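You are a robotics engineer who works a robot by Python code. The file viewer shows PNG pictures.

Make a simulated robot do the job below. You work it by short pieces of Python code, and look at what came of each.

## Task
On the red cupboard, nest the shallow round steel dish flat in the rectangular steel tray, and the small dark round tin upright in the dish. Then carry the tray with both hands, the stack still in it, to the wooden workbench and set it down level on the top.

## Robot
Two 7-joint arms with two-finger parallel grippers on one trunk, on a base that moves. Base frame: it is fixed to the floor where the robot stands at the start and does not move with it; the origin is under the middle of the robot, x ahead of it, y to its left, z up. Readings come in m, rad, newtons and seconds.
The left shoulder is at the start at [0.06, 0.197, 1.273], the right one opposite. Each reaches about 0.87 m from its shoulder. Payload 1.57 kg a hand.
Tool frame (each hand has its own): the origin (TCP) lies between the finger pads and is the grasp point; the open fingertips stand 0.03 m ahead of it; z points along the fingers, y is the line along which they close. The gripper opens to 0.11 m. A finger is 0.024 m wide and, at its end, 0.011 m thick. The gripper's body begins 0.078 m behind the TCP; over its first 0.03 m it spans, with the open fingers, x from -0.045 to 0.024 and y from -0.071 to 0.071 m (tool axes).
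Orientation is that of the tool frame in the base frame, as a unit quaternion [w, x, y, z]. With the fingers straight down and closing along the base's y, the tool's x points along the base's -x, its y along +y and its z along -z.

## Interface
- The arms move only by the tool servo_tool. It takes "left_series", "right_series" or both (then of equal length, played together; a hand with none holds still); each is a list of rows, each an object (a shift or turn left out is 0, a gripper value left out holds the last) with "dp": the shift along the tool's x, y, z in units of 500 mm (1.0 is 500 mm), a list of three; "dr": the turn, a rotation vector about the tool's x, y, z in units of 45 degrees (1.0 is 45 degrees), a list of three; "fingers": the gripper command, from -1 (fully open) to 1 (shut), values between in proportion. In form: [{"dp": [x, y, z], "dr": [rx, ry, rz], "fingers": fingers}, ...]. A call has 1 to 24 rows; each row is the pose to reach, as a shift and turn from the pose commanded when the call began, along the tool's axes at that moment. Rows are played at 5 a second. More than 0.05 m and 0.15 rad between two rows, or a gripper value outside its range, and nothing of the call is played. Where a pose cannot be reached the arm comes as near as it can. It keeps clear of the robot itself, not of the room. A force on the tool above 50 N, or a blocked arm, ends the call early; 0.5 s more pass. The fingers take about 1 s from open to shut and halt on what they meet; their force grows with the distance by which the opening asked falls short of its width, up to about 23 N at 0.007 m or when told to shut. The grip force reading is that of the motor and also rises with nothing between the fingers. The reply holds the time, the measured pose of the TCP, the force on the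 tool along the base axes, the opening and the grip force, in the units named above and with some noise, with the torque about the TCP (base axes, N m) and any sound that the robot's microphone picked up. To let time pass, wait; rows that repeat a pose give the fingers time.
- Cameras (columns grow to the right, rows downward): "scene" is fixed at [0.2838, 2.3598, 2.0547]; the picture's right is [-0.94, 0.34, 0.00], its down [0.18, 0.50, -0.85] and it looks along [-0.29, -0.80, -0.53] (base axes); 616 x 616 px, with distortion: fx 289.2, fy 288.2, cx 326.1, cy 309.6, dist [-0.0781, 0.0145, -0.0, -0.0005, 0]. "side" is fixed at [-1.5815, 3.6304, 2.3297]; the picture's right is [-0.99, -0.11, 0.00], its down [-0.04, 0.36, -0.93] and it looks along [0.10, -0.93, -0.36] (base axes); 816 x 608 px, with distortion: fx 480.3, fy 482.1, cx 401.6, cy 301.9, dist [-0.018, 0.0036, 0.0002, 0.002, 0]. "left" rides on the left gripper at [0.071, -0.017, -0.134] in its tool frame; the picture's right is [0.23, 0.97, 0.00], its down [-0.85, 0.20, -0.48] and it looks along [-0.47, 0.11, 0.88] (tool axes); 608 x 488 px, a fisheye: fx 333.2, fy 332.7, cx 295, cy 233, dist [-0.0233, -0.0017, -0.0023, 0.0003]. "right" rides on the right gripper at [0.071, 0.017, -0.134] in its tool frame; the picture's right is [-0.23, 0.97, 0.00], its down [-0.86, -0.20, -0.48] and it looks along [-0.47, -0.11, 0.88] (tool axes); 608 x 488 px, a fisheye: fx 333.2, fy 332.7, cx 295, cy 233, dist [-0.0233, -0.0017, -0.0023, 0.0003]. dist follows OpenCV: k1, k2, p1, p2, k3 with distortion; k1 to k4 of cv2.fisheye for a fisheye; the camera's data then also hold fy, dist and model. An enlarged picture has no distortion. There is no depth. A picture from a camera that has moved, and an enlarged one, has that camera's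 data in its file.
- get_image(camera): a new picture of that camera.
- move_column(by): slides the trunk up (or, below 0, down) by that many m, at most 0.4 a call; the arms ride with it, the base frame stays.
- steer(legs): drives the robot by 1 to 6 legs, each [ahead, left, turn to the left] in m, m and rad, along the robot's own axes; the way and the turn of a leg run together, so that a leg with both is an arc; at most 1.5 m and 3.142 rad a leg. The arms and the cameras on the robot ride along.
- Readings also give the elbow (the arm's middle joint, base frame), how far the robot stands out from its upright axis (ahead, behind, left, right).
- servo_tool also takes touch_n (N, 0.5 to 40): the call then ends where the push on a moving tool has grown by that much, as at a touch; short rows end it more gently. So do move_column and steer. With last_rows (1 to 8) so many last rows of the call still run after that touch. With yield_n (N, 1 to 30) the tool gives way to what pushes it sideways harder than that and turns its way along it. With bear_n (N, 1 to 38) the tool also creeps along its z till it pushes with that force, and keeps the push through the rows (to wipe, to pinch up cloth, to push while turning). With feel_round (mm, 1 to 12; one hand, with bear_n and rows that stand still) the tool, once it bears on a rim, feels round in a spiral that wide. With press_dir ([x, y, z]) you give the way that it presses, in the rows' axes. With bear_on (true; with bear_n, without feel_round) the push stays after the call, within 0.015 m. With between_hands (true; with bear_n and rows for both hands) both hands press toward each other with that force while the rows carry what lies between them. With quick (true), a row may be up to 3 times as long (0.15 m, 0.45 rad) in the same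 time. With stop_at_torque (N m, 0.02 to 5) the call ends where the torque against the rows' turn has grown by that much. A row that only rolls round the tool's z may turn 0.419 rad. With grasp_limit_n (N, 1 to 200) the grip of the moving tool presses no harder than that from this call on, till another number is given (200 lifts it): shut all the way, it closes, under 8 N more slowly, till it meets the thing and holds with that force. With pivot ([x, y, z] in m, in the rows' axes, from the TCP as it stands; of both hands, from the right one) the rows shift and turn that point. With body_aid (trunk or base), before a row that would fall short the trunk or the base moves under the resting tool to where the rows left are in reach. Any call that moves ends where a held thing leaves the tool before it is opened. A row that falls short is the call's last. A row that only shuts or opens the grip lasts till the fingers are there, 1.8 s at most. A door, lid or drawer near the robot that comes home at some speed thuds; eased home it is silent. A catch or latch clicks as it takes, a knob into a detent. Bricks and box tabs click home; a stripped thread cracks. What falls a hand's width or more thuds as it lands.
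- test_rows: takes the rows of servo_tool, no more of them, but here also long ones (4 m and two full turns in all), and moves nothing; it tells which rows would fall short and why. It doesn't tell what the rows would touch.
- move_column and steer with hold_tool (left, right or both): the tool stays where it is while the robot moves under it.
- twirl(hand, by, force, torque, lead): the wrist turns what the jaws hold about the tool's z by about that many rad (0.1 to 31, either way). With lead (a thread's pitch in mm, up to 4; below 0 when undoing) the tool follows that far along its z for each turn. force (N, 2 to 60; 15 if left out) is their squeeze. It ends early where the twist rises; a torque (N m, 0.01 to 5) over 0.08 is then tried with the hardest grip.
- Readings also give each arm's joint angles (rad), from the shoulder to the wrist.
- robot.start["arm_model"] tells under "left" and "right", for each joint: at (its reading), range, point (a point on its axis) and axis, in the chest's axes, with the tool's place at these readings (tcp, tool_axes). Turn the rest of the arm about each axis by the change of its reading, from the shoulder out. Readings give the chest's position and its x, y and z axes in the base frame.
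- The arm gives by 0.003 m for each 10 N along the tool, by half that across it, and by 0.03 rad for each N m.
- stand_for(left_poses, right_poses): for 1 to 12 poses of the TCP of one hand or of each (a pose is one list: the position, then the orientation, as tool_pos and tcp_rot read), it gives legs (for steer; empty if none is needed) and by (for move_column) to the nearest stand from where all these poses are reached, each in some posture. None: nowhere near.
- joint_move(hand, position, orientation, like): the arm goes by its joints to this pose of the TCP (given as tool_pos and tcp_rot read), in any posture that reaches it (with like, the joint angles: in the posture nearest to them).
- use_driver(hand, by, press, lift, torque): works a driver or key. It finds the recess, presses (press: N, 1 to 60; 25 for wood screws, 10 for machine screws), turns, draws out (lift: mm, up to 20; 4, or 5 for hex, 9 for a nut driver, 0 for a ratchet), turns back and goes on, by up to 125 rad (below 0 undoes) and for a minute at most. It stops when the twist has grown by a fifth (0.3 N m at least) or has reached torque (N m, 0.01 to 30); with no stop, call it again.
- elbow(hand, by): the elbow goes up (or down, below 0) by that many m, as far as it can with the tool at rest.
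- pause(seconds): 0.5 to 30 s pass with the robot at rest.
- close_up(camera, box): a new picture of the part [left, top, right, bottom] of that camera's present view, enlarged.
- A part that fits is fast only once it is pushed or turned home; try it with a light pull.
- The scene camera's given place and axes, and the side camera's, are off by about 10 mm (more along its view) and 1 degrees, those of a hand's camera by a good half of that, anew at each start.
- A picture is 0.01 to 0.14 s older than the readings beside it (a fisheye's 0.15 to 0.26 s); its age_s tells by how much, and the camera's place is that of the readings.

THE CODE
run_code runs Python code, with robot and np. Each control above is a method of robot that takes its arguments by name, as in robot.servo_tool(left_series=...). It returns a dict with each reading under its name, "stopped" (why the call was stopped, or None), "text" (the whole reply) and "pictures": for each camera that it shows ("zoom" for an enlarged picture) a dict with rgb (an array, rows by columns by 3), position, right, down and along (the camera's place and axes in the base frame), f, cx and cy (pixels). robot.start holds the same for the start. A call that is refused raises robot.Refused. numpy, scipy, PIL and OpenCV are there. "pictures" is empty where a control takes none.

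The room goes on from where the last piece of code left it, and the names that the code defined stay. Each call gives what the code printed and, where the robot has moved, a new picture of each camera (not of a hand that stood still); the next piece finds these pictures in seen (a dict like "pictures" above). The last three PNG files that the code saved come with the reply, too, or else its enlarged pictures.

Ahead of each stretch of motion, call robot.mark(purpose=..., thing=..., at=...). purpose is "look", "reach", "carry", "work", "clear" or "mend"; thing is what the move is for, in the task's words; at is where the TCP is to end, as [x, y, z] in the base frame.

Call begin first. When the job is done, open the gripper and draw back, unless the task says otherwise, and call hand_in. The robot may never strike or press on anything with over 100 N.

Request:
begin()

```text
The code runs in /workdir/runs/start0.
clock: 0.0
left_tool_pos: [0.3393, 0.4311, 1.2086]
left_tcp_rot: [-0.001, 0.0, 1.0, -0.001]
left_contact_force: [0.6, 0.2, 0.1]
left_torque: [0.02, -0.01, 0.02]
left_grip_width: 0.1101
left_gripper_force: 0.0
left_joint angles: [0.649, 0.131, -0.051, 1.96, 0.007, 1.051, -0.703]
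left_elbow: [0.1176, 0.246, 1.5756]
right_tool_pos: [0.3123, 0.0177, 1.151]
right_tcp_rot: [0.0, 0.001, 1.0, -0.001]
right_contact_force: [0.0, -0.5, -0.7]
right_torque: [0.02, 0.0, 0.01]
right_grip_width: 0.1104
right_gripper_force: 0.0
right_joint angles: [-0.653, 0.129, 0.058, 2.175, -0.01, 0.838, 0.717]
right_elbow: [0.1174, -0.1505, 1.5771]
trunk travel left (down, up): [-0.768, 0.222]
robot x, y, heading: [-0.0009, -0.0014, -0.002]
stands out: [0.393, 0.29, 0.502, 0.29]
chest position: [0.002, 0.002, 1.2708]
chest axes: [[1.0, 0.0, -0.0013], [0.0, 1.0, -0.0014], [0.0013, 0.0014, 1.0]]
at 0 s; pictures: scene, right, left, side
```

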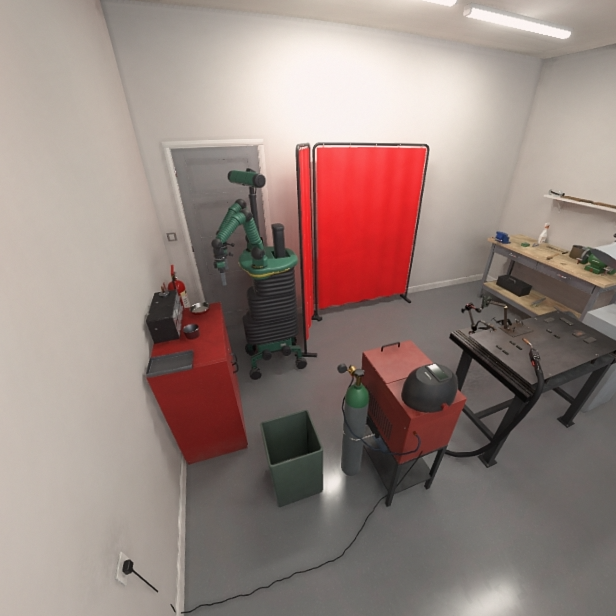

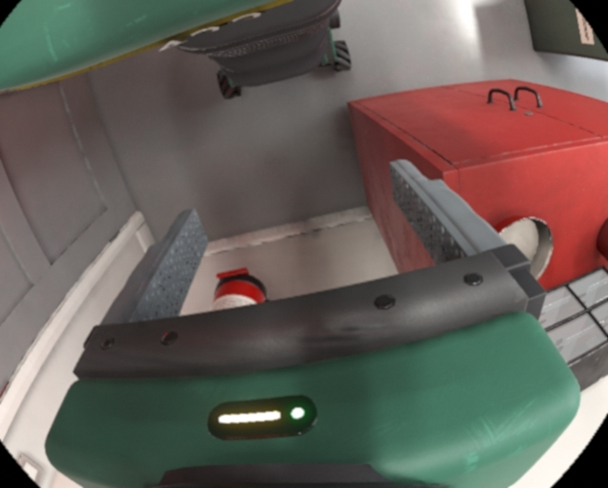

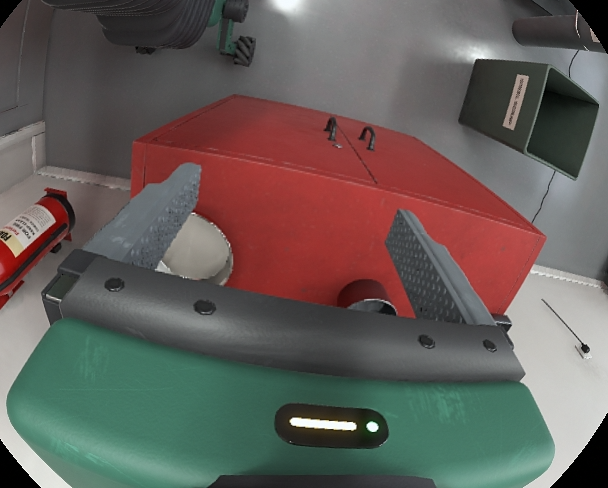

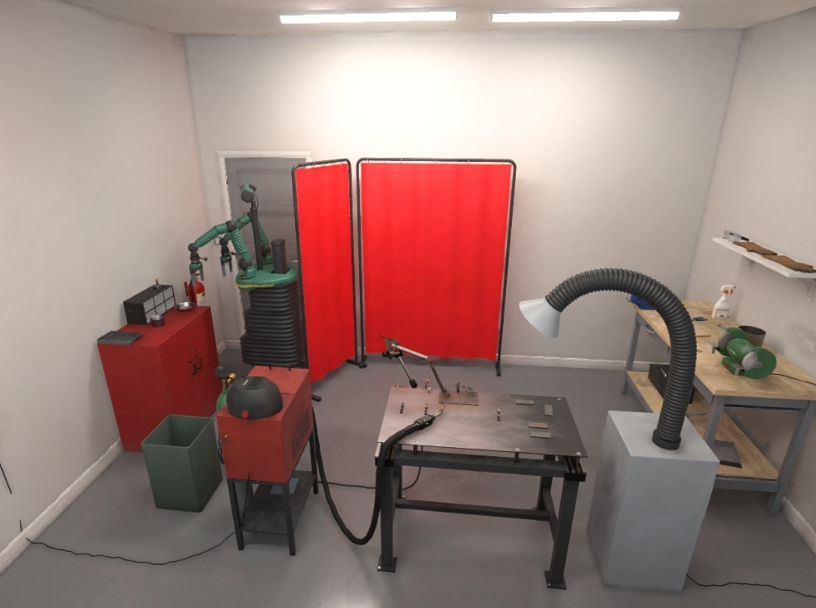

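```python
import json
print(robot.start.keys())
for k,v in robot.start['pictures'].items():
    print(k,{a:(b if a!='rgb' else b.shape) for a,b in v.items()})
print(json.dumps(robot.start['arm_model']))
a=robot.close_up(camera='scene',box=[135,280,245,390])
b=robot.close_up(camera='side',box=[90,260,220,360])
print(a['text']);print({k:v for k,v in a['pictures']['zoom'].items() if k!='rgb'})
```

```text
dict_keys(['stopped', 'text', 'clock', 'left_tool_pos', 'left_tcp_rot', 'left_contact_force', 'left_torque', 'left_grip_width', 'left_gripper_force', 'left_joint angles', 'left_elbow', 'right_tool_pos', 'right_tcp_rot', 'right_contact_force', 'right_torque', 'right_grip_width', 'right_gripper_force', 'right_joint angles', 'right_elbow', 'trunk travel left (down, up)', 'robot x, y, heading', 'stands out', 'chest position', 'chest axes', 'pictures', 'arm_model'])
scene {'position': array([0.2838, 2.3598, 2.0547]), 'right': array([-0.9402,  0.3407,  0.    ]), 'down': array([ 0.1813,  0.5002, -0.8467]), 'along': array([-0.2885, -0.7961, -0.532 ]), 'f': 289.2, 'cx': 326.1, 'cy': 309.6, 'fy': 288.2, 'dist': array([-0.0781,  0.0145, -0.    , -0.0005,  0.    ]), 'model': 'radial', 'age_s': 0.101, 'rgb': (616, 616, 3)}
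right {'position': array([0.2415, 0.0355, 1.2852]), 'right': array([ 2.279e-01,  9.736e-01, -5.000e-04]), 'down': array([ 0.8551, -0.1999,  0.4785]), 'along': array([ 0.4658, -0.1094, -0.8781]), 'f': 333.2, 'cx': 295.0, 'cy': 233.0, 'fy': 332.7, 'dist': array([-0.0233, -0.0017, -0.0023,  0.0003]), 'model': 'fisheye', 'age_s': 0.242, 'rgb': (488, 608, 3)}
left {'position': array([0.2661, 0.4138, 1.3432]), 'right': array([-2.287e-01,  9.735e-01,  2.000e-04]), 'down': array([0.8557, 0.201 , 0.4768]), 'along': array([ 0.464 ,  0.1091, -0.879 ]), 'f': 333.2, 'cx': 295.0, 'cy': 233.0, 'fy': 332.7, 'dist': array([-0.0233, -0.0017, -0.0023,  0.0003]), 'model': 'fisheye', 'age_s': 0.191, 'rgb': (488, 608, 3)}
side {'position': array([-1.5815,  3.6304,  2.3297]), 'right': array([-0.9937, -0.1118,  0.    ]), 'down': array([-0.0402,  0.357 , -0.9332]), 'along': array([ 0.1043, -0.9274, -0.3592]), 'f': 480.3, 'cx': 401.6, 'cy': 301.9, 'fy': 482.1, 'dist': array([-0.018 ,  0.0036,  0.0002,  0.002 ,  0.    ]), 'model': 'radial', 'age_s': 0.104, 'rgb': (608, 816, 3)}
{"left": {"at": [0.64926, 0.1309, -0.05079, 1.96035, 0.0075, 1.04999, -0.70337], "range": [[-2.25147, 2.25147], [-0.31416, 2.70526], [-2.56563, 2.56563], [0.03491, 2.56563], [-2.86234, 2.86234], [-2.00713, 2.00713], [-3.00197, 3.00197]], "point": [[0.0585, 0.1956, -0.0987], [0.0583, 0.1954, 0.0013], [0.0679, 0.2027, 0.0937], [0.1171, 0.2422, 0.3048], [0.1963, 0.309, 0.2866], [0.3357, 0.4272, 0.1823], [0.3358, 0.4273, 0.1123]], "axis": [[-0.0013, -0.0014, 1.0], [-0.6046, 0.7966, 0.0003], [-0.1027, -0.0776, -0.9917], [-0.6439, 0.7651, 0.0068], [-0.6623, -0.5619, 0.4955], [-0.6468, 0.7627, 0.0003], [-0.0015, -0.0017, 1.0]], "slides": [false, false, false, false, false, false, false], "tcp": [0.336, 0.4276, -0.0607], "tool_axes":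 [[-1.0, 0.0, -0.0015], [0.0, 1.0, 0.0017], [0.0015, 0.0017, -1.0]]}, "right": {"at": [-0.65275, 0.12915, 0.05777, 2.17451, -0.01117, 0.83758, 0.7175], "range": [[-2.25147, 2.25147], [-0.31416, 2.70526], [-2.56563, 2.56563], [0.03491, 2.56563], [-2.86234, 2.86234], [-2.00713, 2.00713], [-3.00197, 3.00197]], "point": [[0.0585, -0.1988, -0.0992], [0.0583, -0.1989, 0.0008], [0.0677, -0.1918, 0.0932], [0.1164, -0.1521, 0.3044], [0.1901, -0.0884, 0.2647], [0.3082, 0.0146, 0.1243], [0.3083, 0.0146, 0.0543]], "axis": [[0.0013, 0.0014, -1.0], [-0.6074, 0.7944, 0.0003], [0.101, 0.0768, 0.9919], [-0.6518, 0.7583, 0.0076], [0.5614, 0.4893, -0.6674], [-0.6575, 0.7535, -0.0007], [0.0023, 0.0011, -1.0]], "slides": [false, false, false, false, false, false, false], "tcp": [0.3087, 0.0148, -0.1187], "tool_axes": [[-1.0, 0.0, -0.0023], [0.0, 1.0, 0.0011], [0.0023, 0.0011, -1.0]]}}
5.26 times; it has an f, cx and cy of its own
{'position': array([0.2838, 2.3598, 2.0547]), 'right': array([-0.9402,  0.3407,  0.    ]), 'down': array([ 0.1813,  0.5002, -0.8467]), 'along': array([-0.2885, -0.7961, -0.532 ]), 'f': 1522.6, 'cx': 1045.6, 'cy': 167.9, 'age_s': 0.101}
at 0 s; pictures: 002_zoom.png, 003_zoom.png
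```

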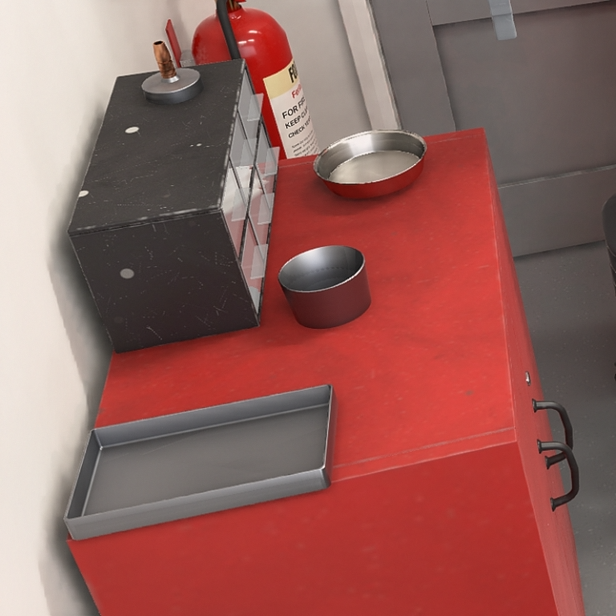

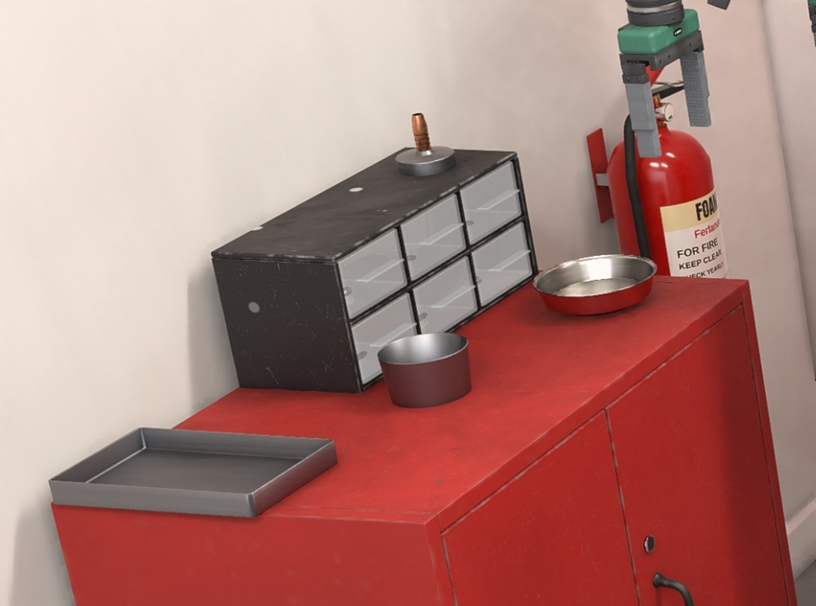

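```python
import cv2
from PIL import Image, ImageDraw
from scipy.spatial.transform import Rotation as Rot
from scipy.optimize import least_squares
def camR(c): return np.array([c['right'],c['down'],c['along']],float)
def Kof(c): return np.array([[c['f'],0,c['cx']],[0,c.get('fy',c['f']),c['cy']],[0,0,1.]])
def ray(c,u,v):
    p=np.array([[[u,v]]],float)
    if c.get('model')=='fisheye': n=cv2.fisheye.undistortPoints(p,Kof(c),np.array(c['dist'],float))[0,0]
    elif c.get('model')=='radial': n=cv2.undistortPointsIter(p,Kof(c),np.array(c['dist'],float),None,None,(3,100,1e-9))[0,0]
    else: n=np.array([(u-c['cx'])/c['f'],(v-c['cy'])/c.get('fy',c['f'])])
    d=camR(c).T@np.array([n[0],n[1],1]);return np.array(c['position'],float),d/np.linalg.norm(d)
def proj(c,P):
    P=np.atleast_2d(np.array(P,float));Q=(P-np.array(c['position']))@camR(c).T
    if c.get('model')=='fisheye':
        r=np.hypot(Q[:,0],Q[:,1]);th=np.arctan2(r,Q[:,2]);k=c['dist']
        td=th*(1+k[0]*th**2+k[1]*th**4+k[2]*th**6+k[3]*th**8);s=td/np.maximum(r,1e-9)
        return np.stack([c['f']*Q[:,0]*s+c['cx'],c['fy']*Q[:,1]*s+c['cy']],1)
    if c.get('model')=='radial': return cv2.projectPoints(Q,np.zeros(3),np.zeros(3),Kof(c),np.array(c['dist'],float))[0][:,0]
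    return np.stack([c['f']*Q[:,0]/Q[:,2]+c['cx'],c.get('fy',c['f'])*Q[:,1]/Q[:,2]+c['cy']],1)
def tri(*obs):
    A=np.zeros((3,3));b=np.zeros(3);rs=[]
    for c,u,v in obs:
        o,d=ray(c,u,v);M=np.eye(3)-np.outer(d,d);A+=M;b+=M@o;rs.append((o,M))
    P=np.linalg.solve(A,b);return P,[float(np.linalg.norm(M@(P-o))) for o,M in rs]
def onz(c,u,v,z):
    o,d=ray(c,u,v);return o+d*(z-o[2])/d[2]
np.set_printoptions(precision=4,suppress=True)
S0=robot.start['pictures'];za=a['pictures']['zoom'];zb=b['pictures']['zoom']
pts={'cupFL':((515,441),(428,519)),'cupFR':((484,128),(748,280)),'cupBL':((66,540),(51,503)),
'tray_fl':((325,469),(250,496)),'tray_fr':((331,384),(335,440)),'tray_br':((93,429),(141,428)),'tray_bl':((65,519),(50,481)),
'tin':((321.5,268),(423,348)),'dish':((370,157),(595,274)),'box_top_fl':((221,208),(336,260)),'box_bot_fl':((259,326),(362,392)),'box_top_fr':((243,60),(517,153))}
for k,(p,q) in pts.items(): print(k,*tri((za,*p),(zb,*q)))
print(tri((S0['left'],133,141),(S0['right'],457,168)), tri((S0['left'],133,141),(za,484,128),(zb,748,280)))
print(tri((S0['left'],546,236),(za,515,441),(zb,428,519)))
for h in ('left','right'):
    Image.fromarray(S0[h]['rgb']).resize((1216,976),Image.LANCZOS).save(h+'.png')
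```

```text
cupFL [0.4042 0.9118 0.8717] [0.013936963086356204, 0.013936963086355971]
cupFR [0.4074 0.1544 0.8647] [0.01135700315635138, 0.011357003156351202]
cupBL [0.861  0.9129 0.8707] [0.011083899348468212, 0.011083899348468129]
tray_fl [0.5994 0.9282 0.9011] [0.010632014436772428, 0.010632014436772592]
tray_fr [0.5989 0.7737 0.8988] [0.010996439755145186, 0.010996439755145419]
tray_br [0.8481 0.7678 0.8996] [0.010597885633187096, 0.010597885633186744]
tray_bl [0.8529 0.9149 0.9001] [0.010725772199800782, 0.010725772199801045]
tin [0.61   0.5688 0.9293] [0.010659047378497476, 0.01065904737849709]
dish [0.5612 0.2621 0.908 ] [0.012213242486111862, 0.012213242486111785]
box_top_fl [0.6955 0.576  1.0447] [0.01076933261504091, 0.010769332615041094]
box_bot_fl [0.6965 0.5801 0.8695] [0.012005219860996683, 0.01200521986099626]
box_top_fr [0.7025 0.1658 1.0418] [0.01039301255589752, 0.010393012555897588]
(array([0.3977, 0.2101, 0.9129]), [0.003140316270050908, 0.003140316270050917]) (array([0.4034, 0.1859, 0.8781]), [0.010951738157561385, 0.0091339340735614, 0.018544077402165994])
(array([0.394 , 0.9417, 0.8934]), [0.0068143115490987925, 0.016422849826158374, 0.01831587499980671])
at 0 s; pictures: left.png, right.png
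```

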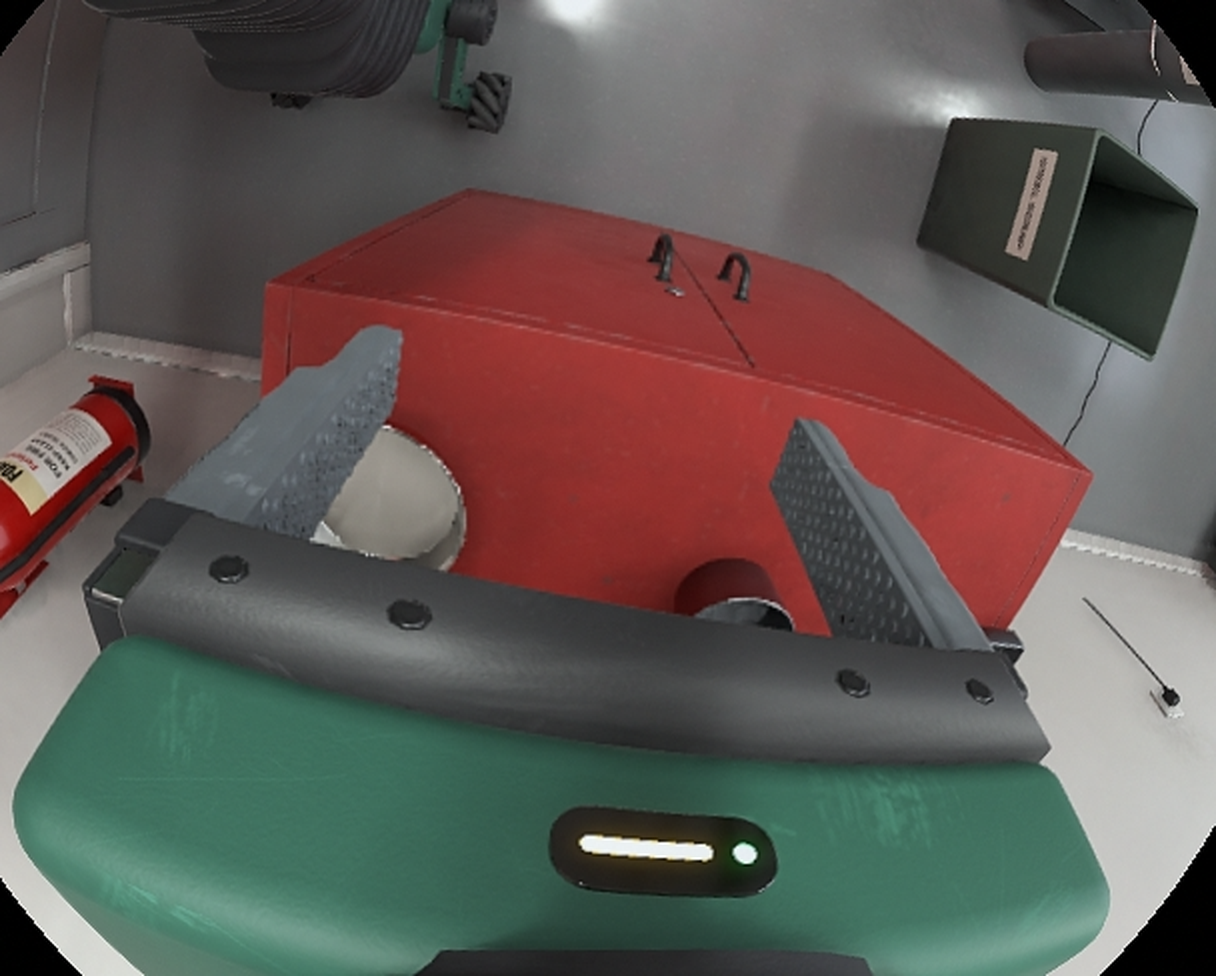

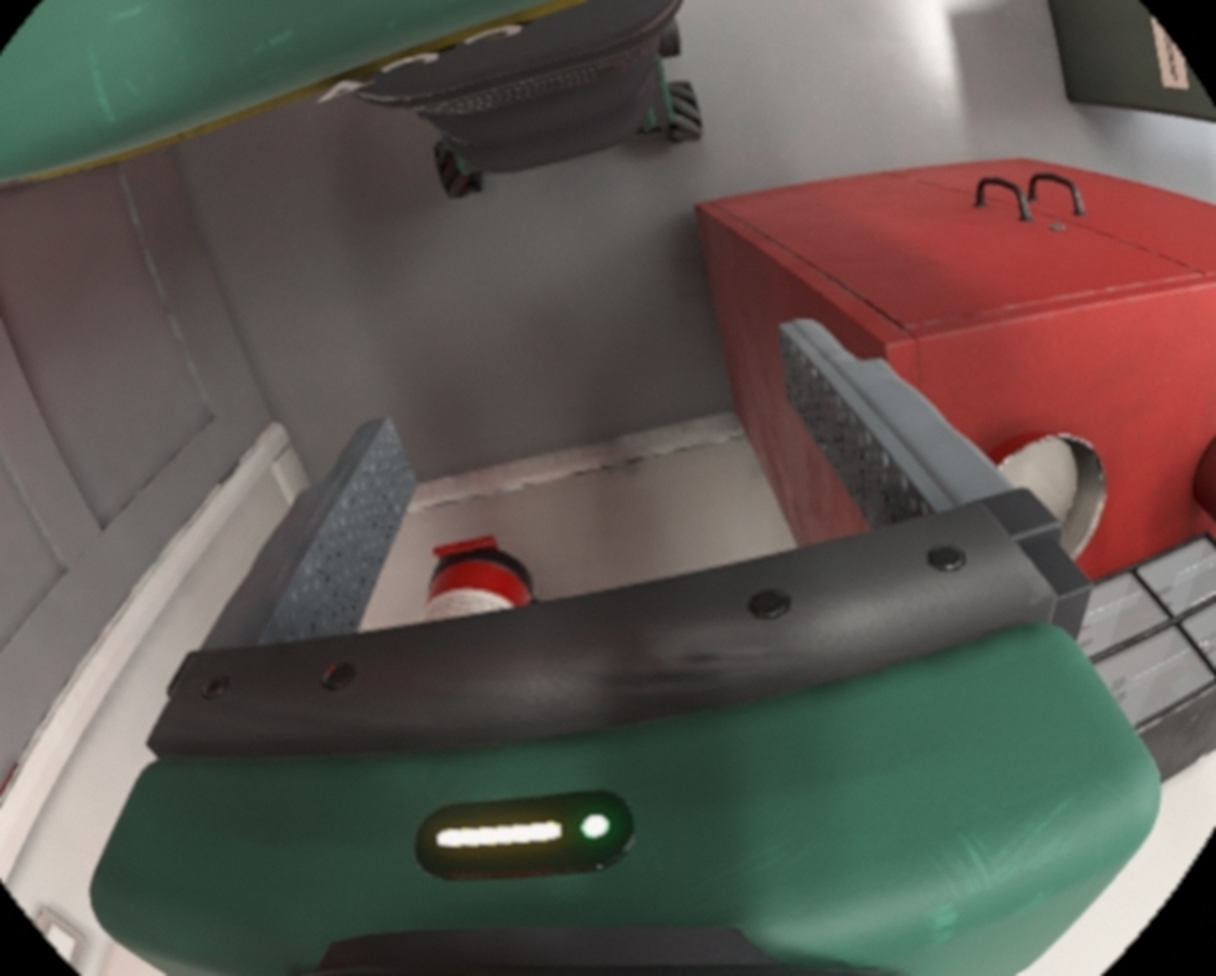

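```python
def zoom(cam,box):
    return robot.close_up(camera=cam,box=box)['pictures']['zoom']
zc=zoom('scene',[190,215,280,305]); zd=zoom('side',[165,225,265,300])
```

```text
at 0 s; pictures: 004_zoom.png, 005_zoom.png
```

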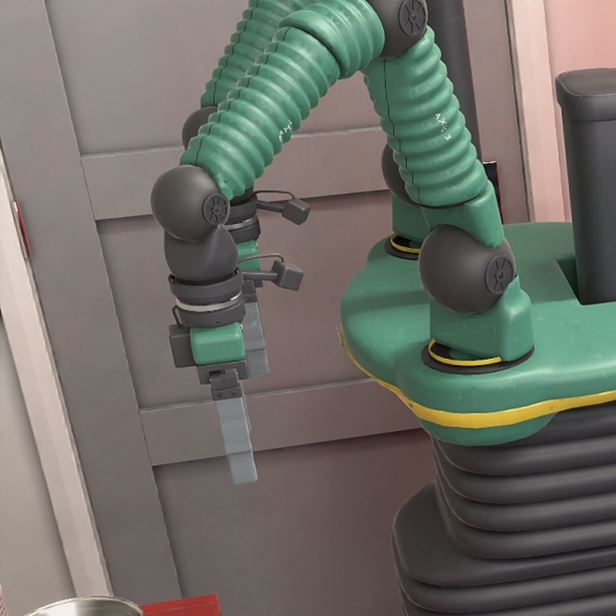

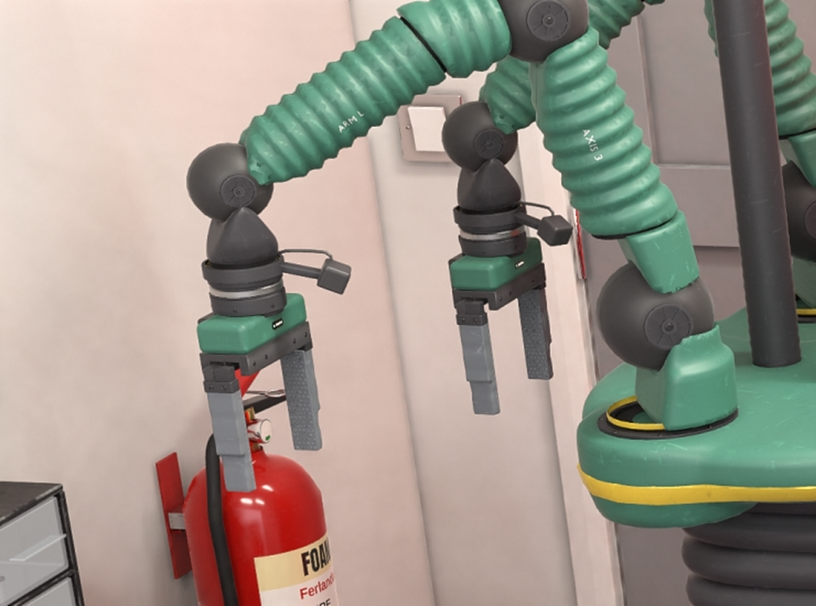

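```python
ze=zoom('scene',[470,200,616,346]); zf=zoom('side',[610,270,816,424])
```

```text
at 0 s; pictures: 006_zoom.png, 007_zoom.png
```

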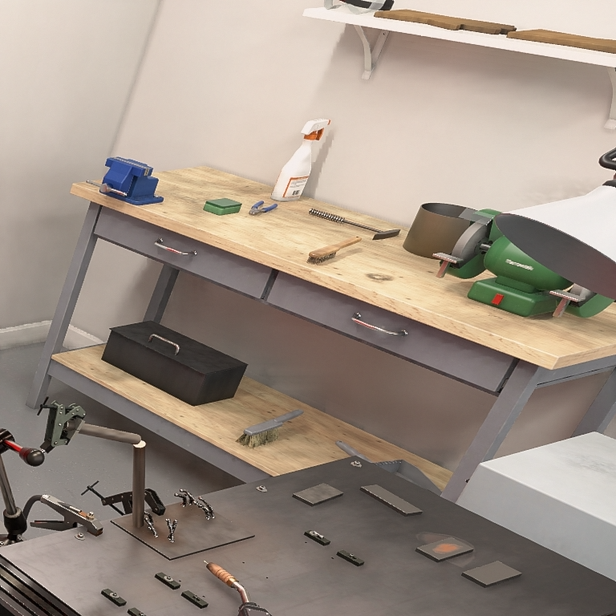

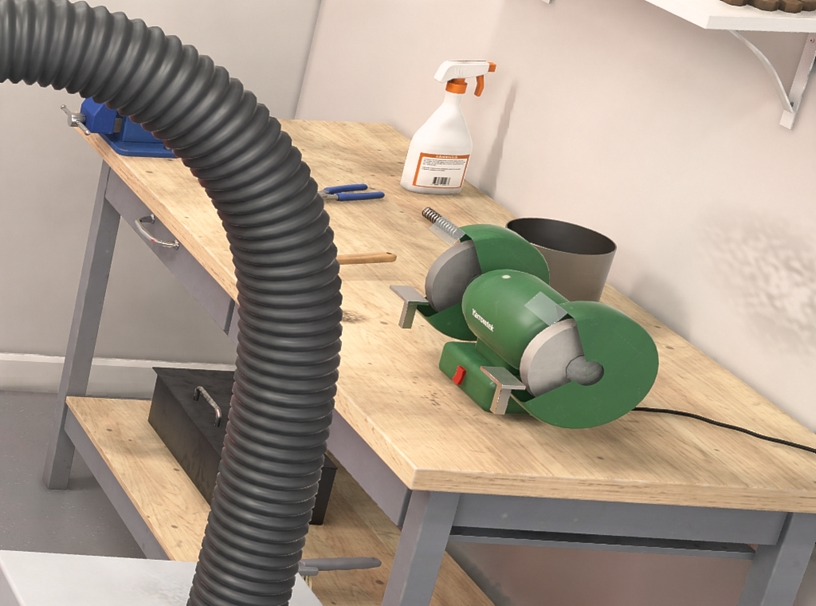

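```python
zg=zoom('scene',[220,260,480,520]); zh=zoom('side',[110,300,450,560]); zi=zoom('side',[340,300,740,600])
```

```text
at 0 s; pictures: 008_zoom.png, 009_zoom.png, 010_zoom.png
```

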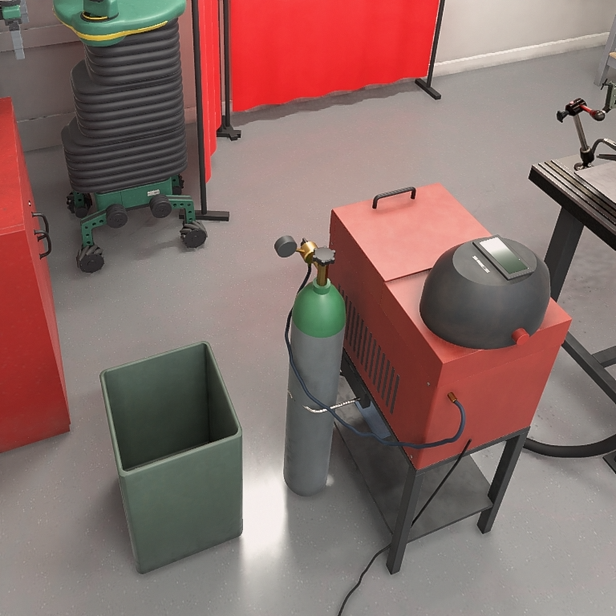

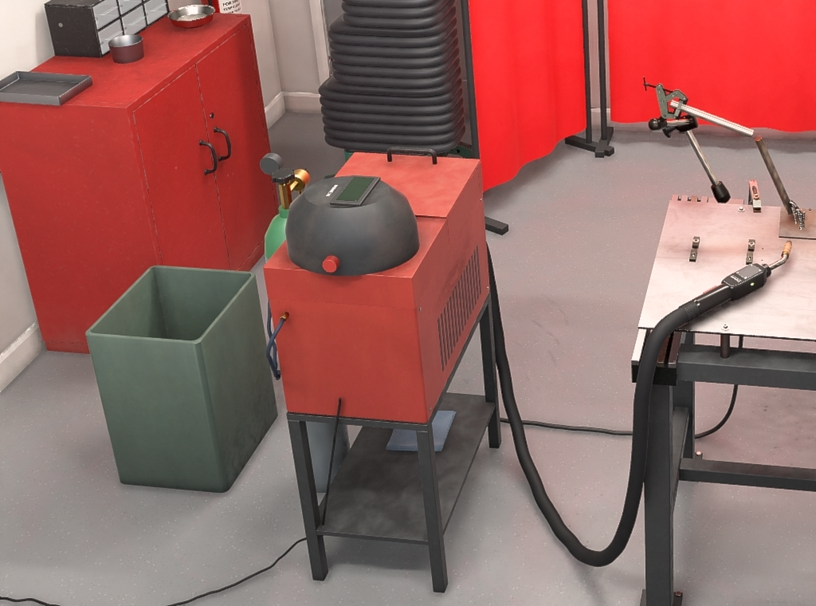

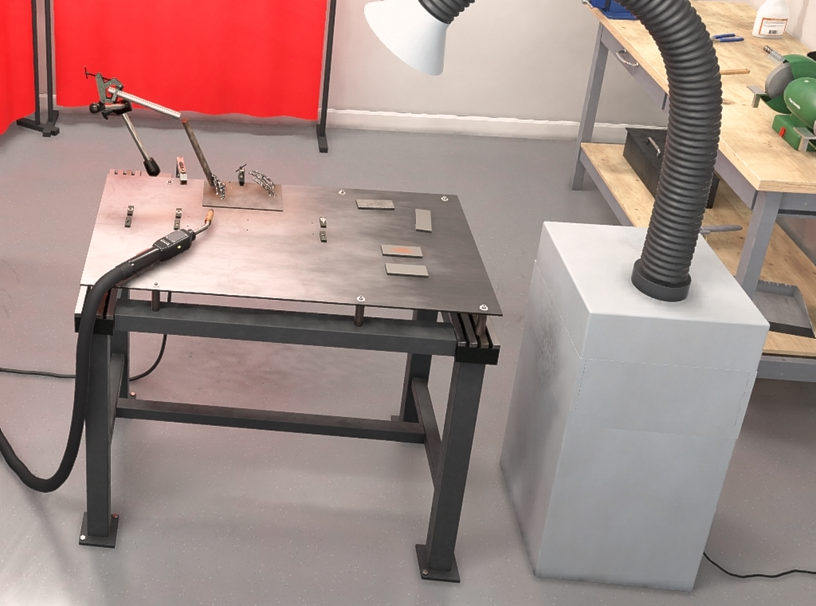

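```python
def Rq(q): return Rot.from_quat([q[1],q[2],q[3],q[0]])
def qof(R): q=R.as_quat();return [float(q[3]),float(q[0]),float(q[1]),float(q[2])]
st=robot.start
def tp(s,h,p): return np.array(s[h+'_tool_pos'])+Rq(s[h+'_tcp_rot']).apply(p)
for h in ('left','right'):
    print(h,2*proj(S0[h],[tp(st,h,[x,y,0.03]) for y in(-.055,.055) for x in (.012,-.012)]))
print(proj(zc,[tp(st,'left',[0,.066,.03]),tp(st,'right',[0,.066,.03])]))
print(proj(zd,[tp(st,'left',[0,.066,.03]),tp(st,'left',[0,-.055,.03]),tp(st,'right',[0,.066,.03]),tp(st,'right',[0,-.055,.03])]))
zl1=zoom('left',[100,70,400,310]);zl2=zoom('left',[330,30,608,350]);zr1=zoom('right',[330,40,608,330])
print({k:v for k,v in zl1.items() if k!='rgb'})
```

```text
left [[398.1904 338.9241]
 [388.8924 418.9762]
 [790.2822 424.5028]
 [761.8848 495.8172]]
right [[384.309  416.7723]
 [412.755  488.9949]
 [778.8399 330.6174]
 [788.3263 411.5805]]
[[242.5715 466.7228]
 [254.9351 360.0407]]
[[207.5139 487.0747]
 [274.6968 445.0107]
 [454.296  409.3498]
 [508.1551 373.6397]]
{'position': array([0.2661, 0.4138, 1.3432]), 'right': array([-0.2287,  0.9735,  0.0002]), 'down': array([0.8557, 0.201 , 0.4768]), 'along': array([ 0.464 ,  0.1091, -0.879 ]), 'f': 547.4, 'cx': 410.7, 'cy': 401.7, 'age_s': 0.191}
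at 0 s; pictures: 011_zoom.png, 012_zoom.png, 013_zoom.png
```

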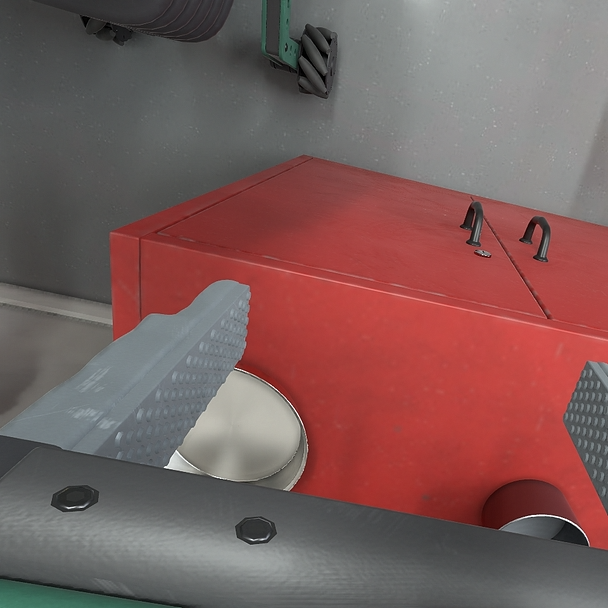

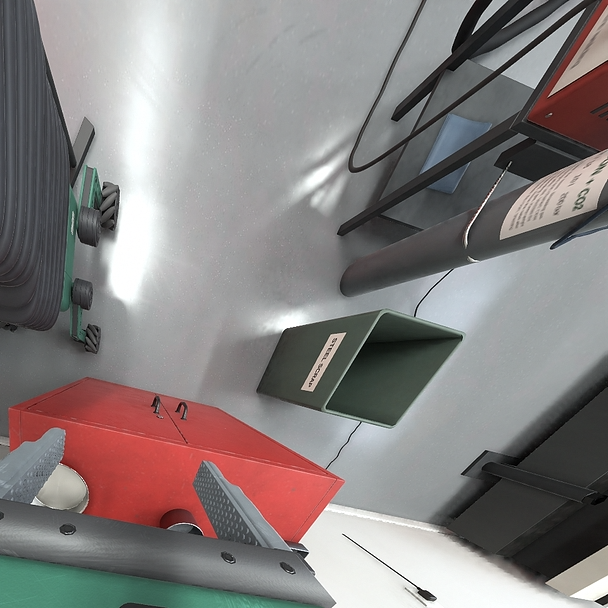

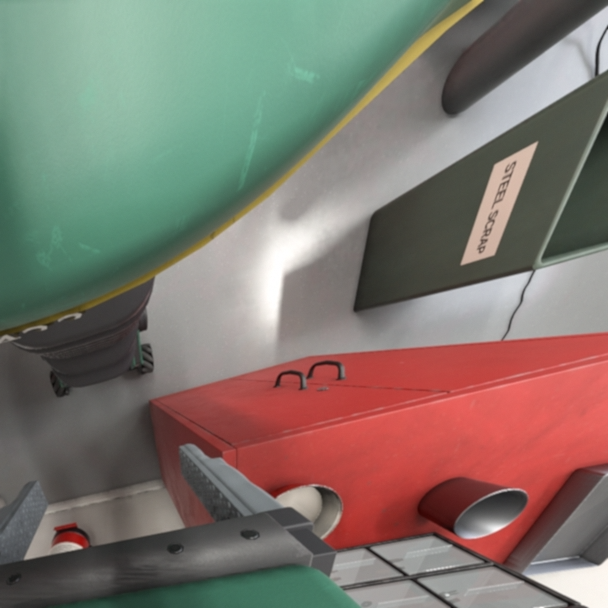

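```python
names=['scene','side','left','right']
corr={n:np.zeros(6) for n in names}
def cc(c,n,x=None):
    x=corr[n] if x is None else x
    R=camR(c);R2=Rot.from_rotvec(x[:3]).as_matrix()@R
    d=dict(c);d['right'],d['down'],d['along']=R2;d['position']=np.array(c['position'])+R.T@x[3:];return d
L0,R0=S0['left'],S0['right']
def h2(u,v): return ((u+.5)/2-.5,(v+.5)/2-.5)
# known points
known=[(tp(st,'left',[0,.066,.03]),'scene',zc,(246,483),3),(tp(st,'right',[0,.066,.03]),'scene',zc,(259,376),3),
(tp(st,'left',[0,.066,.03]),'side',zd,(239,491),3),(tp(st,'left',[0,-.055,.03]),'side',zd,(306,449),3),(tp(st,'right',[0,.066,.03]),'side',zd,(485,414),3),(tp(st,'right',[0,-.055,.03]),'side',zd,(539,379),3),
(tp(st,'left',[0,-.055,.03]),'left',L0,h2(399.5,369),2),(tp(st,'left',[0,.055,.03]),'left',L0,h2(784,453),2),
(tp(st,'right',[0,-.055,.03]),'right',R0,h2(401.5,450),2),(tp(st,'right',[0,.055,.03]),'right',R0,h2(783.5,362),2)]
free={
'cupFL':[('scene',za,(515,441)),('side',zb,(428,519)),('left',zl2,(345,481)),],
'cupFR':[('scene',za,(484,128)),('side',zb,(748,280)),('left',zl1,(110,232)),('right',R0,h2(887,345))],
'cupBL':[('scene',za,(66,540)),('side',zb,(51,503))],
'cupFR0':[('left',zl1,(304,155)),('right',R0,h2(696,205))],
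'cupFL0':[('left',zl2,(217,408)),('right',R0,h2(1022,158)),('scene',zg,(70,430))],
'lock':[('scene',za,(528,379)),('side',zb,(650,544)),('left',zl1,(483,253)),('right',R0,h2(1058,227))],
'tray_fl':[('scene',za,(325,469)),('side',zb,(250,496))],'tray_fr':[('scene',za,(331,384)),('side',zb,(335,440))],
'tray_br':[('scene',za,(93,429)),('side',zb,(141,428))],'tray_bl':[('scene',za,(65,519)),('side',zb,(50,481))],
'tin':[('scene',za,(321.5,268)),('side',zb,(423,348))],'dish':[('scene',za,(370,157)),('side',zb,(595,274))],
'box_top_fl':[('scene',za,(221,208)),('side',zb,(336,260))],'box_bot_fl':[('scene',za,(259,326)),('side',zb,(362,392)),('right',zr1,(435,533))],'box_top_fr':[('scene',za,(243,60)),('side',zb,(517,153))],
'bin_t1':[('scene',zg,(101,373)),('side',zh,(153,266)),('left',zl2,(323,410))],
'bin_t2':[('scene',zg,(207,341)),('side',zh,(254,273)),('left',zl2,(383,309))],
'bin_t3':[('scene',zg,(242,434)),('side',zh,(198,343)),('left',zl2,(465,334))],
'bin_t4':[('scene',zg,(120,475)),('side',zh,(86,333)),('left',zl2,(392,428))],
'bin_b3':[('scene',zg,(243,535)),('side',zh,(226,492))],'bin_b4':[('scene',zg,(139,574)),('side',zh,(121,483))],
'weld_t1':[('scene',zg,(331,210)),('side',zh,(354,153))],'weld_t2':[('scene',zg,(440,183)),('side',zh,(480,160))],'weld_t3':[('scene',zg,(571,319)),('side',zh,(412,279))],'weld_t4':[('scene',zg,(443,363)),('side',zh,(264,267))],
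'weld_b3':[('scene',zg,(486,535)),('side',zh,(440,592))],'weld_b4':[('scene',zg,(394,573)),('side',zh,(319,581))],
'benchFL':[('scene',ze,(558,358)),('side',zf,(414,470))],
'benchBR':[('scene',ze,(205,165)),('side',zf,(392,123))],
'spray':[('scene',ze,(329,122)),('side',zf,(495,67))],
'switch':[('scene',ze,(498,299)),('side',zf,(459,375))],
'knot':[('scene',ze,(378,277)),('side',zf,(349,316))],
'brush_end':[('scene',ze,(359,239)),('side',zf,(396,257))],
'ext_t':[('scene',ze,(481,463)),('side',zi,(544,222))],
'tab_c':[('scene',ze,(355,456)),('side',zi,(457,195))],
}
zfix={'cupFR0':0,'cupFL0':0,'bin_b3':0,'bin_b4':0,'weld_b3':0,'weld_b4':0}
same=[(2,['cupFL','cupFR','cupBL','box_bot_fl']),(2,['tray_fl','tray_fr','tray_br','tray_bl']),(2,['benchFL','benchBR','knot']),(2,['weld_t1','weld_t2','weld_t3','weld_t4']),(2,['bin_t1','bin_t2','bin_t3','bin_t4']),(0,['cupFR','cupFR0']),(1,['cupFR','cupFR0']),(0,['cupFL','cupFL0']),(1,['cupFL','cupFL0'])]
def BA(verbose=True):
    keys=list(free)
    x0=np.concatenate([corr[n] for n in names]+[tri(*[(cc(c,n),*p) for n,c,p in free[k]])[0] for k in keys])
    def res(x,lab=False):
        C={n:x[6*i:6*i+6] for i,n in enumerate(names)};P={k:x[24+3*i:27+3*i] for i,k in enumerate(keys)};r=[];l=[]
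        cache={}
        def g(c,n):
            if id(c) not in cache: cache[id(c)]=cc(c,n,C[n])
            return cache[id(c)]
        for n in names:
            s=1 if n in('scene','side') else .55
            r+=list(C[n][:3]/(0.012*s))+list(C[n][3:]/(np.array([.007,.007,.012])*s));l+=[n]*6
        for X,n,c,p,s in known: r+=list((proj(g(c,n),X)[0]-p)/s);l+=['known'+n]*2
        for k in keys:
            for n,c,p in free[k]: r+=list((proj(g(c,n),P[k])[0]-p)/1.5);l+=[k+n]*2
        for k,z in zfix.items(): r.append((P[k][2]-z)/.004);l.append(k+'z')
        for ax,ks in same:
            m=np.mean([P[k][ax] for k in ks]);r+=[(P[k][ax]-m)/.002 for k in ks];l+=[k+'same' for k in ks]
        return (np.array(r),l,C,P) if lab else np.array(r)
    s=least_squares(res,x0,loss='soft_l1',x_scale=0.01,max_nfev=30)
    r,l,C,P=res(s.x,True)
    corr.update(C)
    if verbose:
        print([(a,round(b,1)) for a,b in zip(l,r) if abs(b)>2],np.sqrt(np.mean(r**2)))
        for n in names: print(n,np.degrees(C[n][:3]),C[n][3:])
        for k in keys: print(k,P[k])
    return P
PP=BA()
```

```text
[] 0.41967447109571565
scene [-0.5522  0.226   0.3802] [ 0.0104 -0.0008 -0.0071]
side [-0.0882  0.3282  0.3808] [-0.0031 -0.0073 -0.0022]
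left [-0.4904  0.2886 -0.0772] [-0.0011  0.0041  0.0011]
right [ 0.0052  0.3043 -0.3367] [ 0.0008  0.0022 -0.0013]
cupFL [0.4003 0.9436 0.8977]
cupFR [0.408  0.1973 0.8959]
cupBL [0.8488 0.9504 0.8969]
cupFR0 [0.4098 0.1968 0.0008]
cupFL0 [0.4015 0.945  0.0027]
lock [0.4011 0.532  0.6647]
tray_fl [0.592  0.9621 0.9269]
tray_fr [0.5918 0.8114 0.9266]
tray_br [0.8364 0.8089 0.9268]
tray_bl [0.8405 0.9533 0.9265]
tin [0.6035 0.6114 0.9584]
dish [0.5574 0.3091 0.9393]
box_top_fl [0.6871 0.6222 1.0728]
box_bot_fl [0.6888 0.6216 0.8978]
box_top_fr [0.696  0.2205 1.0726]
bin_t1 [0.273  1.1407 0.4964]
bin_t2 [-0.034   1.1357  0.4964]
bin_t3 [-0.0376  1.4421  0.4956]
bin_t4 [0.2735 1.443  0.4961]
bin_b3 [-0.038   1.4463  0.001 ]
bin_b4 [ 0.27    1.4462 -0.0007]
weld_t1 [-0.3875  1.1682  0.9216]
weld_t2 [-0.7301  1.1658  0.9222]
weld_t3 [-0.7327  1.6815  0.9201]
weld_t4 [-0.3967  1.685   0.9208]
weld_b3 [-0.7208  1.6826 -0.0006]
weld_b4 [-0.4101  1.6836 -0.0016]
benchFL [-3.0809  1.0539  0.896 ]
benchBR [-3.7303 -0.4616  0.8963]
spray [-3.6783 -0.0611  1.1606]
switch [-3.254   0.8036  0.9293]
knot [-3.2153  0.5318  0.8949]
brush_end [-3.3612  0.3576  0.9328]
ext_t [-2.4358  1.2868  0.8593]
tab_c [-2.2312  1.1651  0.8492]
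at 0 s; pictures: none, as the robot has not moved
```

```python
def Z(c,n,u,v,z): return onz(cc(c,n),u,v,z)
def T(*o): return tri(*[(cc(c,n),u,v) for c,n,u,v in o])
print('curtain near foot',Z(zg,'scene',229,220,0),Z(zg,'scene',204,216,0.02),Z(zh,'side',505,233,0),Z(zl2,'left',90,122,0.02))
print('curtain far foot',Z(zg,'scene',236,140,0),Z(zh,'side',605,156,0),Z(zg,'scene',438,99,0),Z(zi,'side',323,152,0))
print('cyl',Z(zg,'scene',306,480,0),Z(zl2,'left',350,282,0), T((zg,'scene',285,245),(zh,'side',271,163)))
print('table',[Z(zi,'side',*p,0.849) for p in [(108,170),(457,195),(501,314),(80,284)]])
print('table legs',[Z(zi,'side',*p,0) for p in [(98,535),(440,568),(405,420),(125,400)]])
print('table corner scene',Z(zg,'scene',532,166,0.78))
print('ext',[Z(zi,'side',*p,0.859) for p in [(544,222),(587,313),(769,324)]])
print('cable',[Z(zl2,'left',*p,0) for p in [(352,168),(385,80),(424,0),(440,115)]],[Z(zh,'side',*p,0) for p in [(510,421),(630,433),(700,435),(735,400)]])
print('bench',[Z(ze,'scene',*p,0.896) for p in [(72,183),(205,165),(558,358)]], Z(zi,'side',576,190,0))
print('brush',[Z(ze,'scene',*p,0.896) for p in [(308,262),(318,264),(335,256)]])
print('hammer',[Z(ze,'scene',*p,0.905) for p in [(310,211),(374,238),(399,231)]])
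print('pot',[Z(ze,'scene',*p,0.896) for p in [(403,246),(425,258)]])
print('grinder base',[Z(ze,'scene',*p,0.896) for p in [(467,296),(526,317)]], T((ze,'scene',434,255),(zf,'side',390,286)))
print('green box',[Z(ze,'scene',*p,0.896) for p in [(203,210),(220,215),(239,212)]],'pliers',Z(ze,'scene',260,210,0.9))
print('hood',T((S0['side'],'side',538,315),(ze,'scene',580,245)))
print('wall',Z(zi,'side',450,132,0),Z(zg,'scene',520,58,0),Z(zh,'side',20,380,0))
# top-down mosaics
def topdown(c,n,x0,x1,y0,y1,z,res):
    xs=np.arange(x1,x0,-res);ys=np.arange(y1,y0,-res)
    X,Y=np.meshgrid(xs,ys,indexing='ij');P=np.stack([X.ravel(),Y.ravel(),np.full(X.size,z)],1)
    uv=proj(cc(c,n),P).astype(np.float32).reshape(*X.shape,2)
    return cv2.remap(c['rgb'],uv[...,0],uv[...,1],cv2.INTER_CUBIC)
def grid(im,x0,x1,y0,y1,res,step):
    im=Image.fromarray(im);d=ImageDraw.Draw(im)
    for x in np.arange(np.ceil(x0/step)*step,x1,step): v=(x1-x)/res;d.line([0,v,im.width,v],fill=(255,255,0));d.text((2,v),'%.2f'%x,fill=(0,255,255))
    for y in np.arange(np.ceil(y0/step)*step,y1,step): u=(y1-y)/res;d.line([u,0,u,im.height],fill=(255,255,0));d.text((u+2,2),'%.2f'%y,fill=(0,255,255))
    return im
B=(-3.9,1.0,-1.0,2.2)
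grid(np.hstack([topdown(S0['scene'],'scene',*B,0,0.005)]),*B,0.005,0.5).save('m1.png')
grid(np.hstack([topdown(S0['side'],'side',*B,0,0.005)]),*B,0.005,0.5).save('m2.png')
B=(-3.8,-3.0,-0.5,1.1)
grid(topdown(ze,'scene',*B,0.896,0.0015),*B,0.0015,0.1).save('m3.png')
```

```text
curtain near foot [-0.4329  0.1002  0.    ] [-0.322   0.0552  0.02  ] [-0.4355  0.0935  0.    ] [-0.4385  0.0923  0.02  ]
curtain far foot [-0.6831 -0.5409  0.    ] [-0.6974 -0.5518  0.    ] [-2.0384 -0.5607  0.    ] [-2.034  -0.5581  0.    ]
cyl [-0.2797  1.3607  0.    ] [-0.266   1.3323  0.    ] (array([-0.2113,  1.2717,  0.9394]), [0.0011151797107658468, 0.0011151797107656475])
table [array([-1.2252,  1.1532,  0.849 ]), array([-2.2317,  1.1635,  0.849 ]), array([-2.233,  1.683,  0.849]), array([-1.2321,  1.6959,  0.849 ])]
table legs [array([-1.2683,  1.6807,  0.    ]), array([-2.195 ,  1.6683,  0.    ]), array([-2.1783,  1.144 ,  0.    ]), array([-1.2806,  1.1693,  0.    ])]
table corner scene [-1.2062  1.0355  0.78  ]
ext [array([-2.4348,  1.2892,  0.859 ]), array([-2.4297,  1.6672,  0.859 ]), array([-2.835 ,  1.6552,  0.859 ])]
cable [array([-0.5689,  1.1065,  0.    ]), array([-0.7695,  1.0825,  0.    ]), array([-0.924 ,  1.0927,  0.    ]), array([-0.7506,  1.3338,  0.    ])] [array([-0.7314,  1.0794,  0.    ]), array([-1.0938,  1.0841,  0.    ]), array([-1.2984,  1.0667,  0.    ]), array([-1.3875,  0.9062,  0.    ])]
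bench [array([-3.0785, -0.4586,  0.896 ]), array([-3.7433, -0.4695,  0.896 ]), array([-3.086 ,  1.0516,  0.896 ])] [-3.1482 -0.3547  0.    ]
brush [array([-3.1302,  0.382 ,  0.896 ]), array([-3.1427,  0.4035,  0.896 ]), array([-3.2574,  0.3734,  0.896 ])]
hammer [array([-3.5674,  0.0653,  0.905 ]), array([-3.5039,  0.3182,  0.905 ]), array([-3.6468,  0.2994,  0.905 ])]
pot [array([-3.5458,  0.382 ,  0.896 ]), array([-3.5012,  0.475 ,  0.896 ])]
grinder base [array([-3.3007,  0.7139,  0.896 ]), array([-3.2943,  0.8624,  0.896 ])] (array([-3.2113,  0.637 ,  1.0006]), [0.0003914878467316625, 0.00039148784673178634])
green box [array([-3.2612, -0.0789,  0.896 ]), array([-3.2692, -0.0219,  0.896 ]), array([-3.3584, -0.0237,  0.896 ])] pliers [-3.4328 -0.0074  0.9   ]
hood (array([-1.9781,  1.4329,  1.4566]), [0.0012556549461955333, 0.001255654946195871])
wall [-2.6848 -0.8443  0.    ] [-2.9184 -0.8658  0.    ] [0.8312 1.0932 0.    ]
at 0 s; pictures: m1.png, m2.png, m3.png
```

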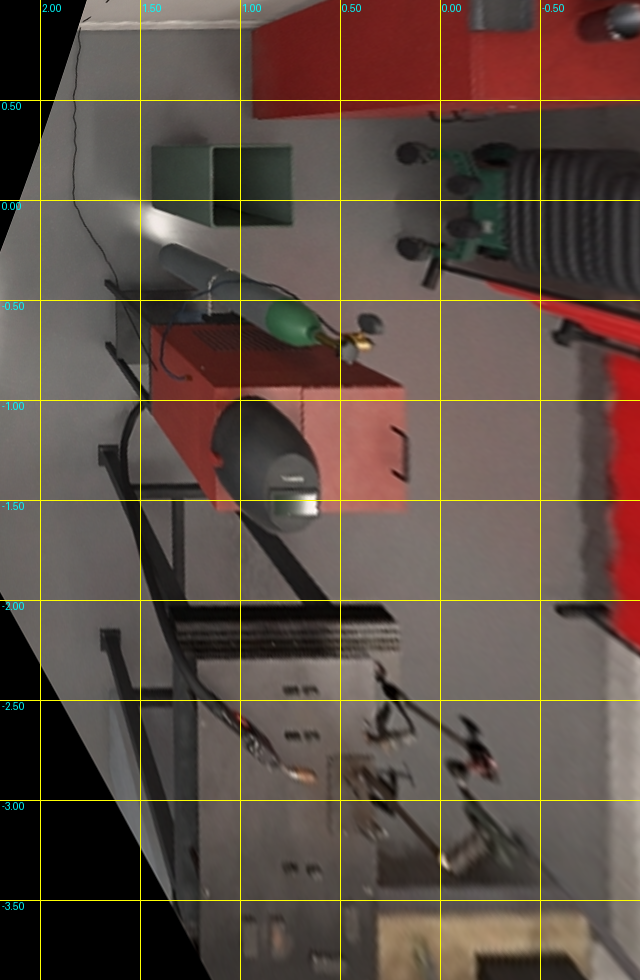

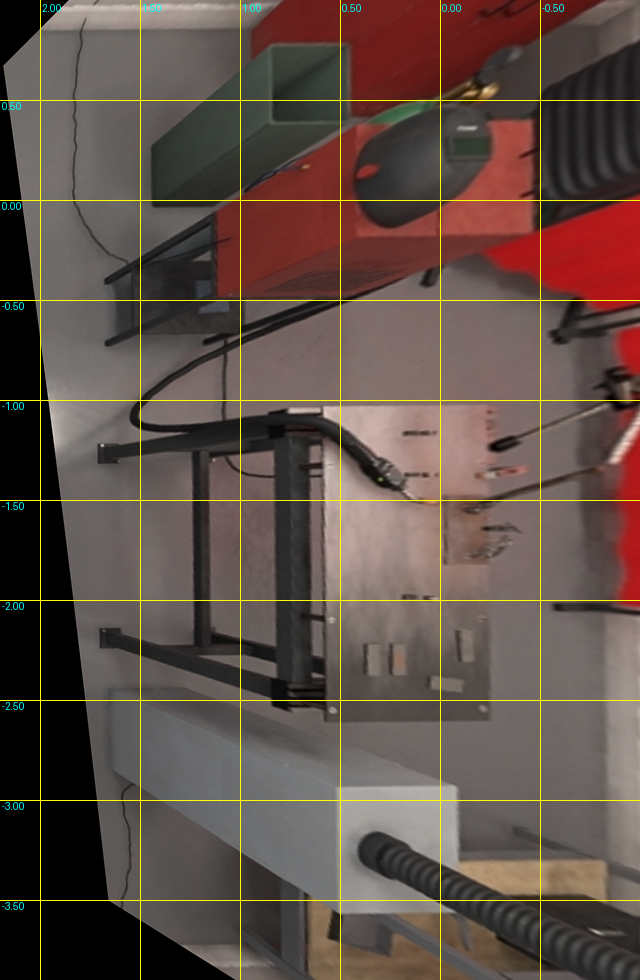

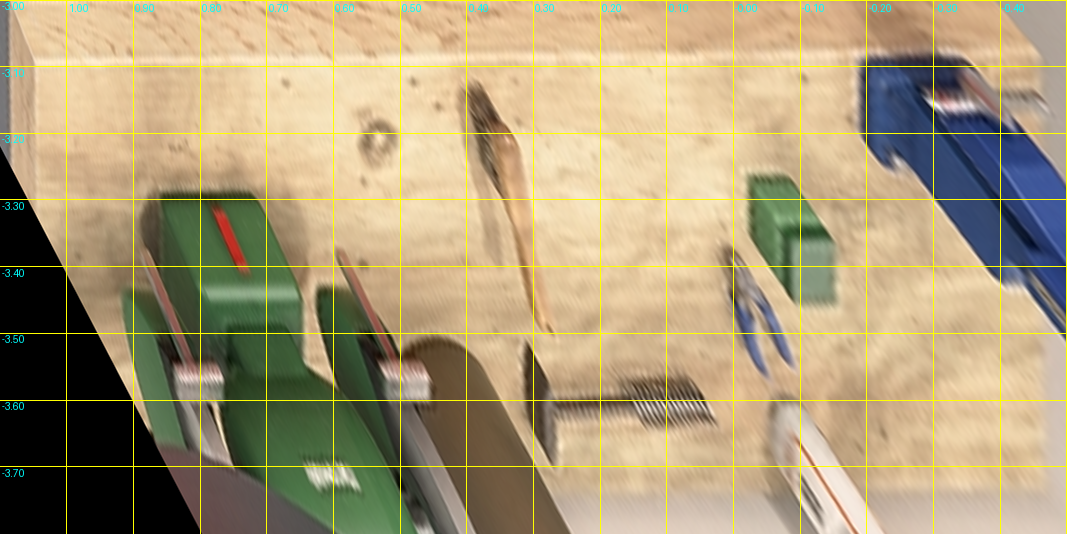

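```python
def box_at(cam,P,half,pic=None):
    c=cc(pic or S0[cam],cam);u,v=proj(c,P)[0];H,W=c['rgb'].shape[:2]
    return [int(u-half),int(v-half*H/W),int(u+half),int(v+half*H/W)]
d1=zoom('scene',box_at('scene',[0.557,0.309,0.92],18));d2=zoom('side',box_at('side',[0.557,0.309,0.92],18));d3=zoom('left',[150,195,250,295])
print(d1['f'],d2['f'],d3['f'])
```

```text
3901.7 7447.4 1797.7
at 0 s; pictures: 014_zoom.png, 015_zoom.png, 016_zoom.png
```

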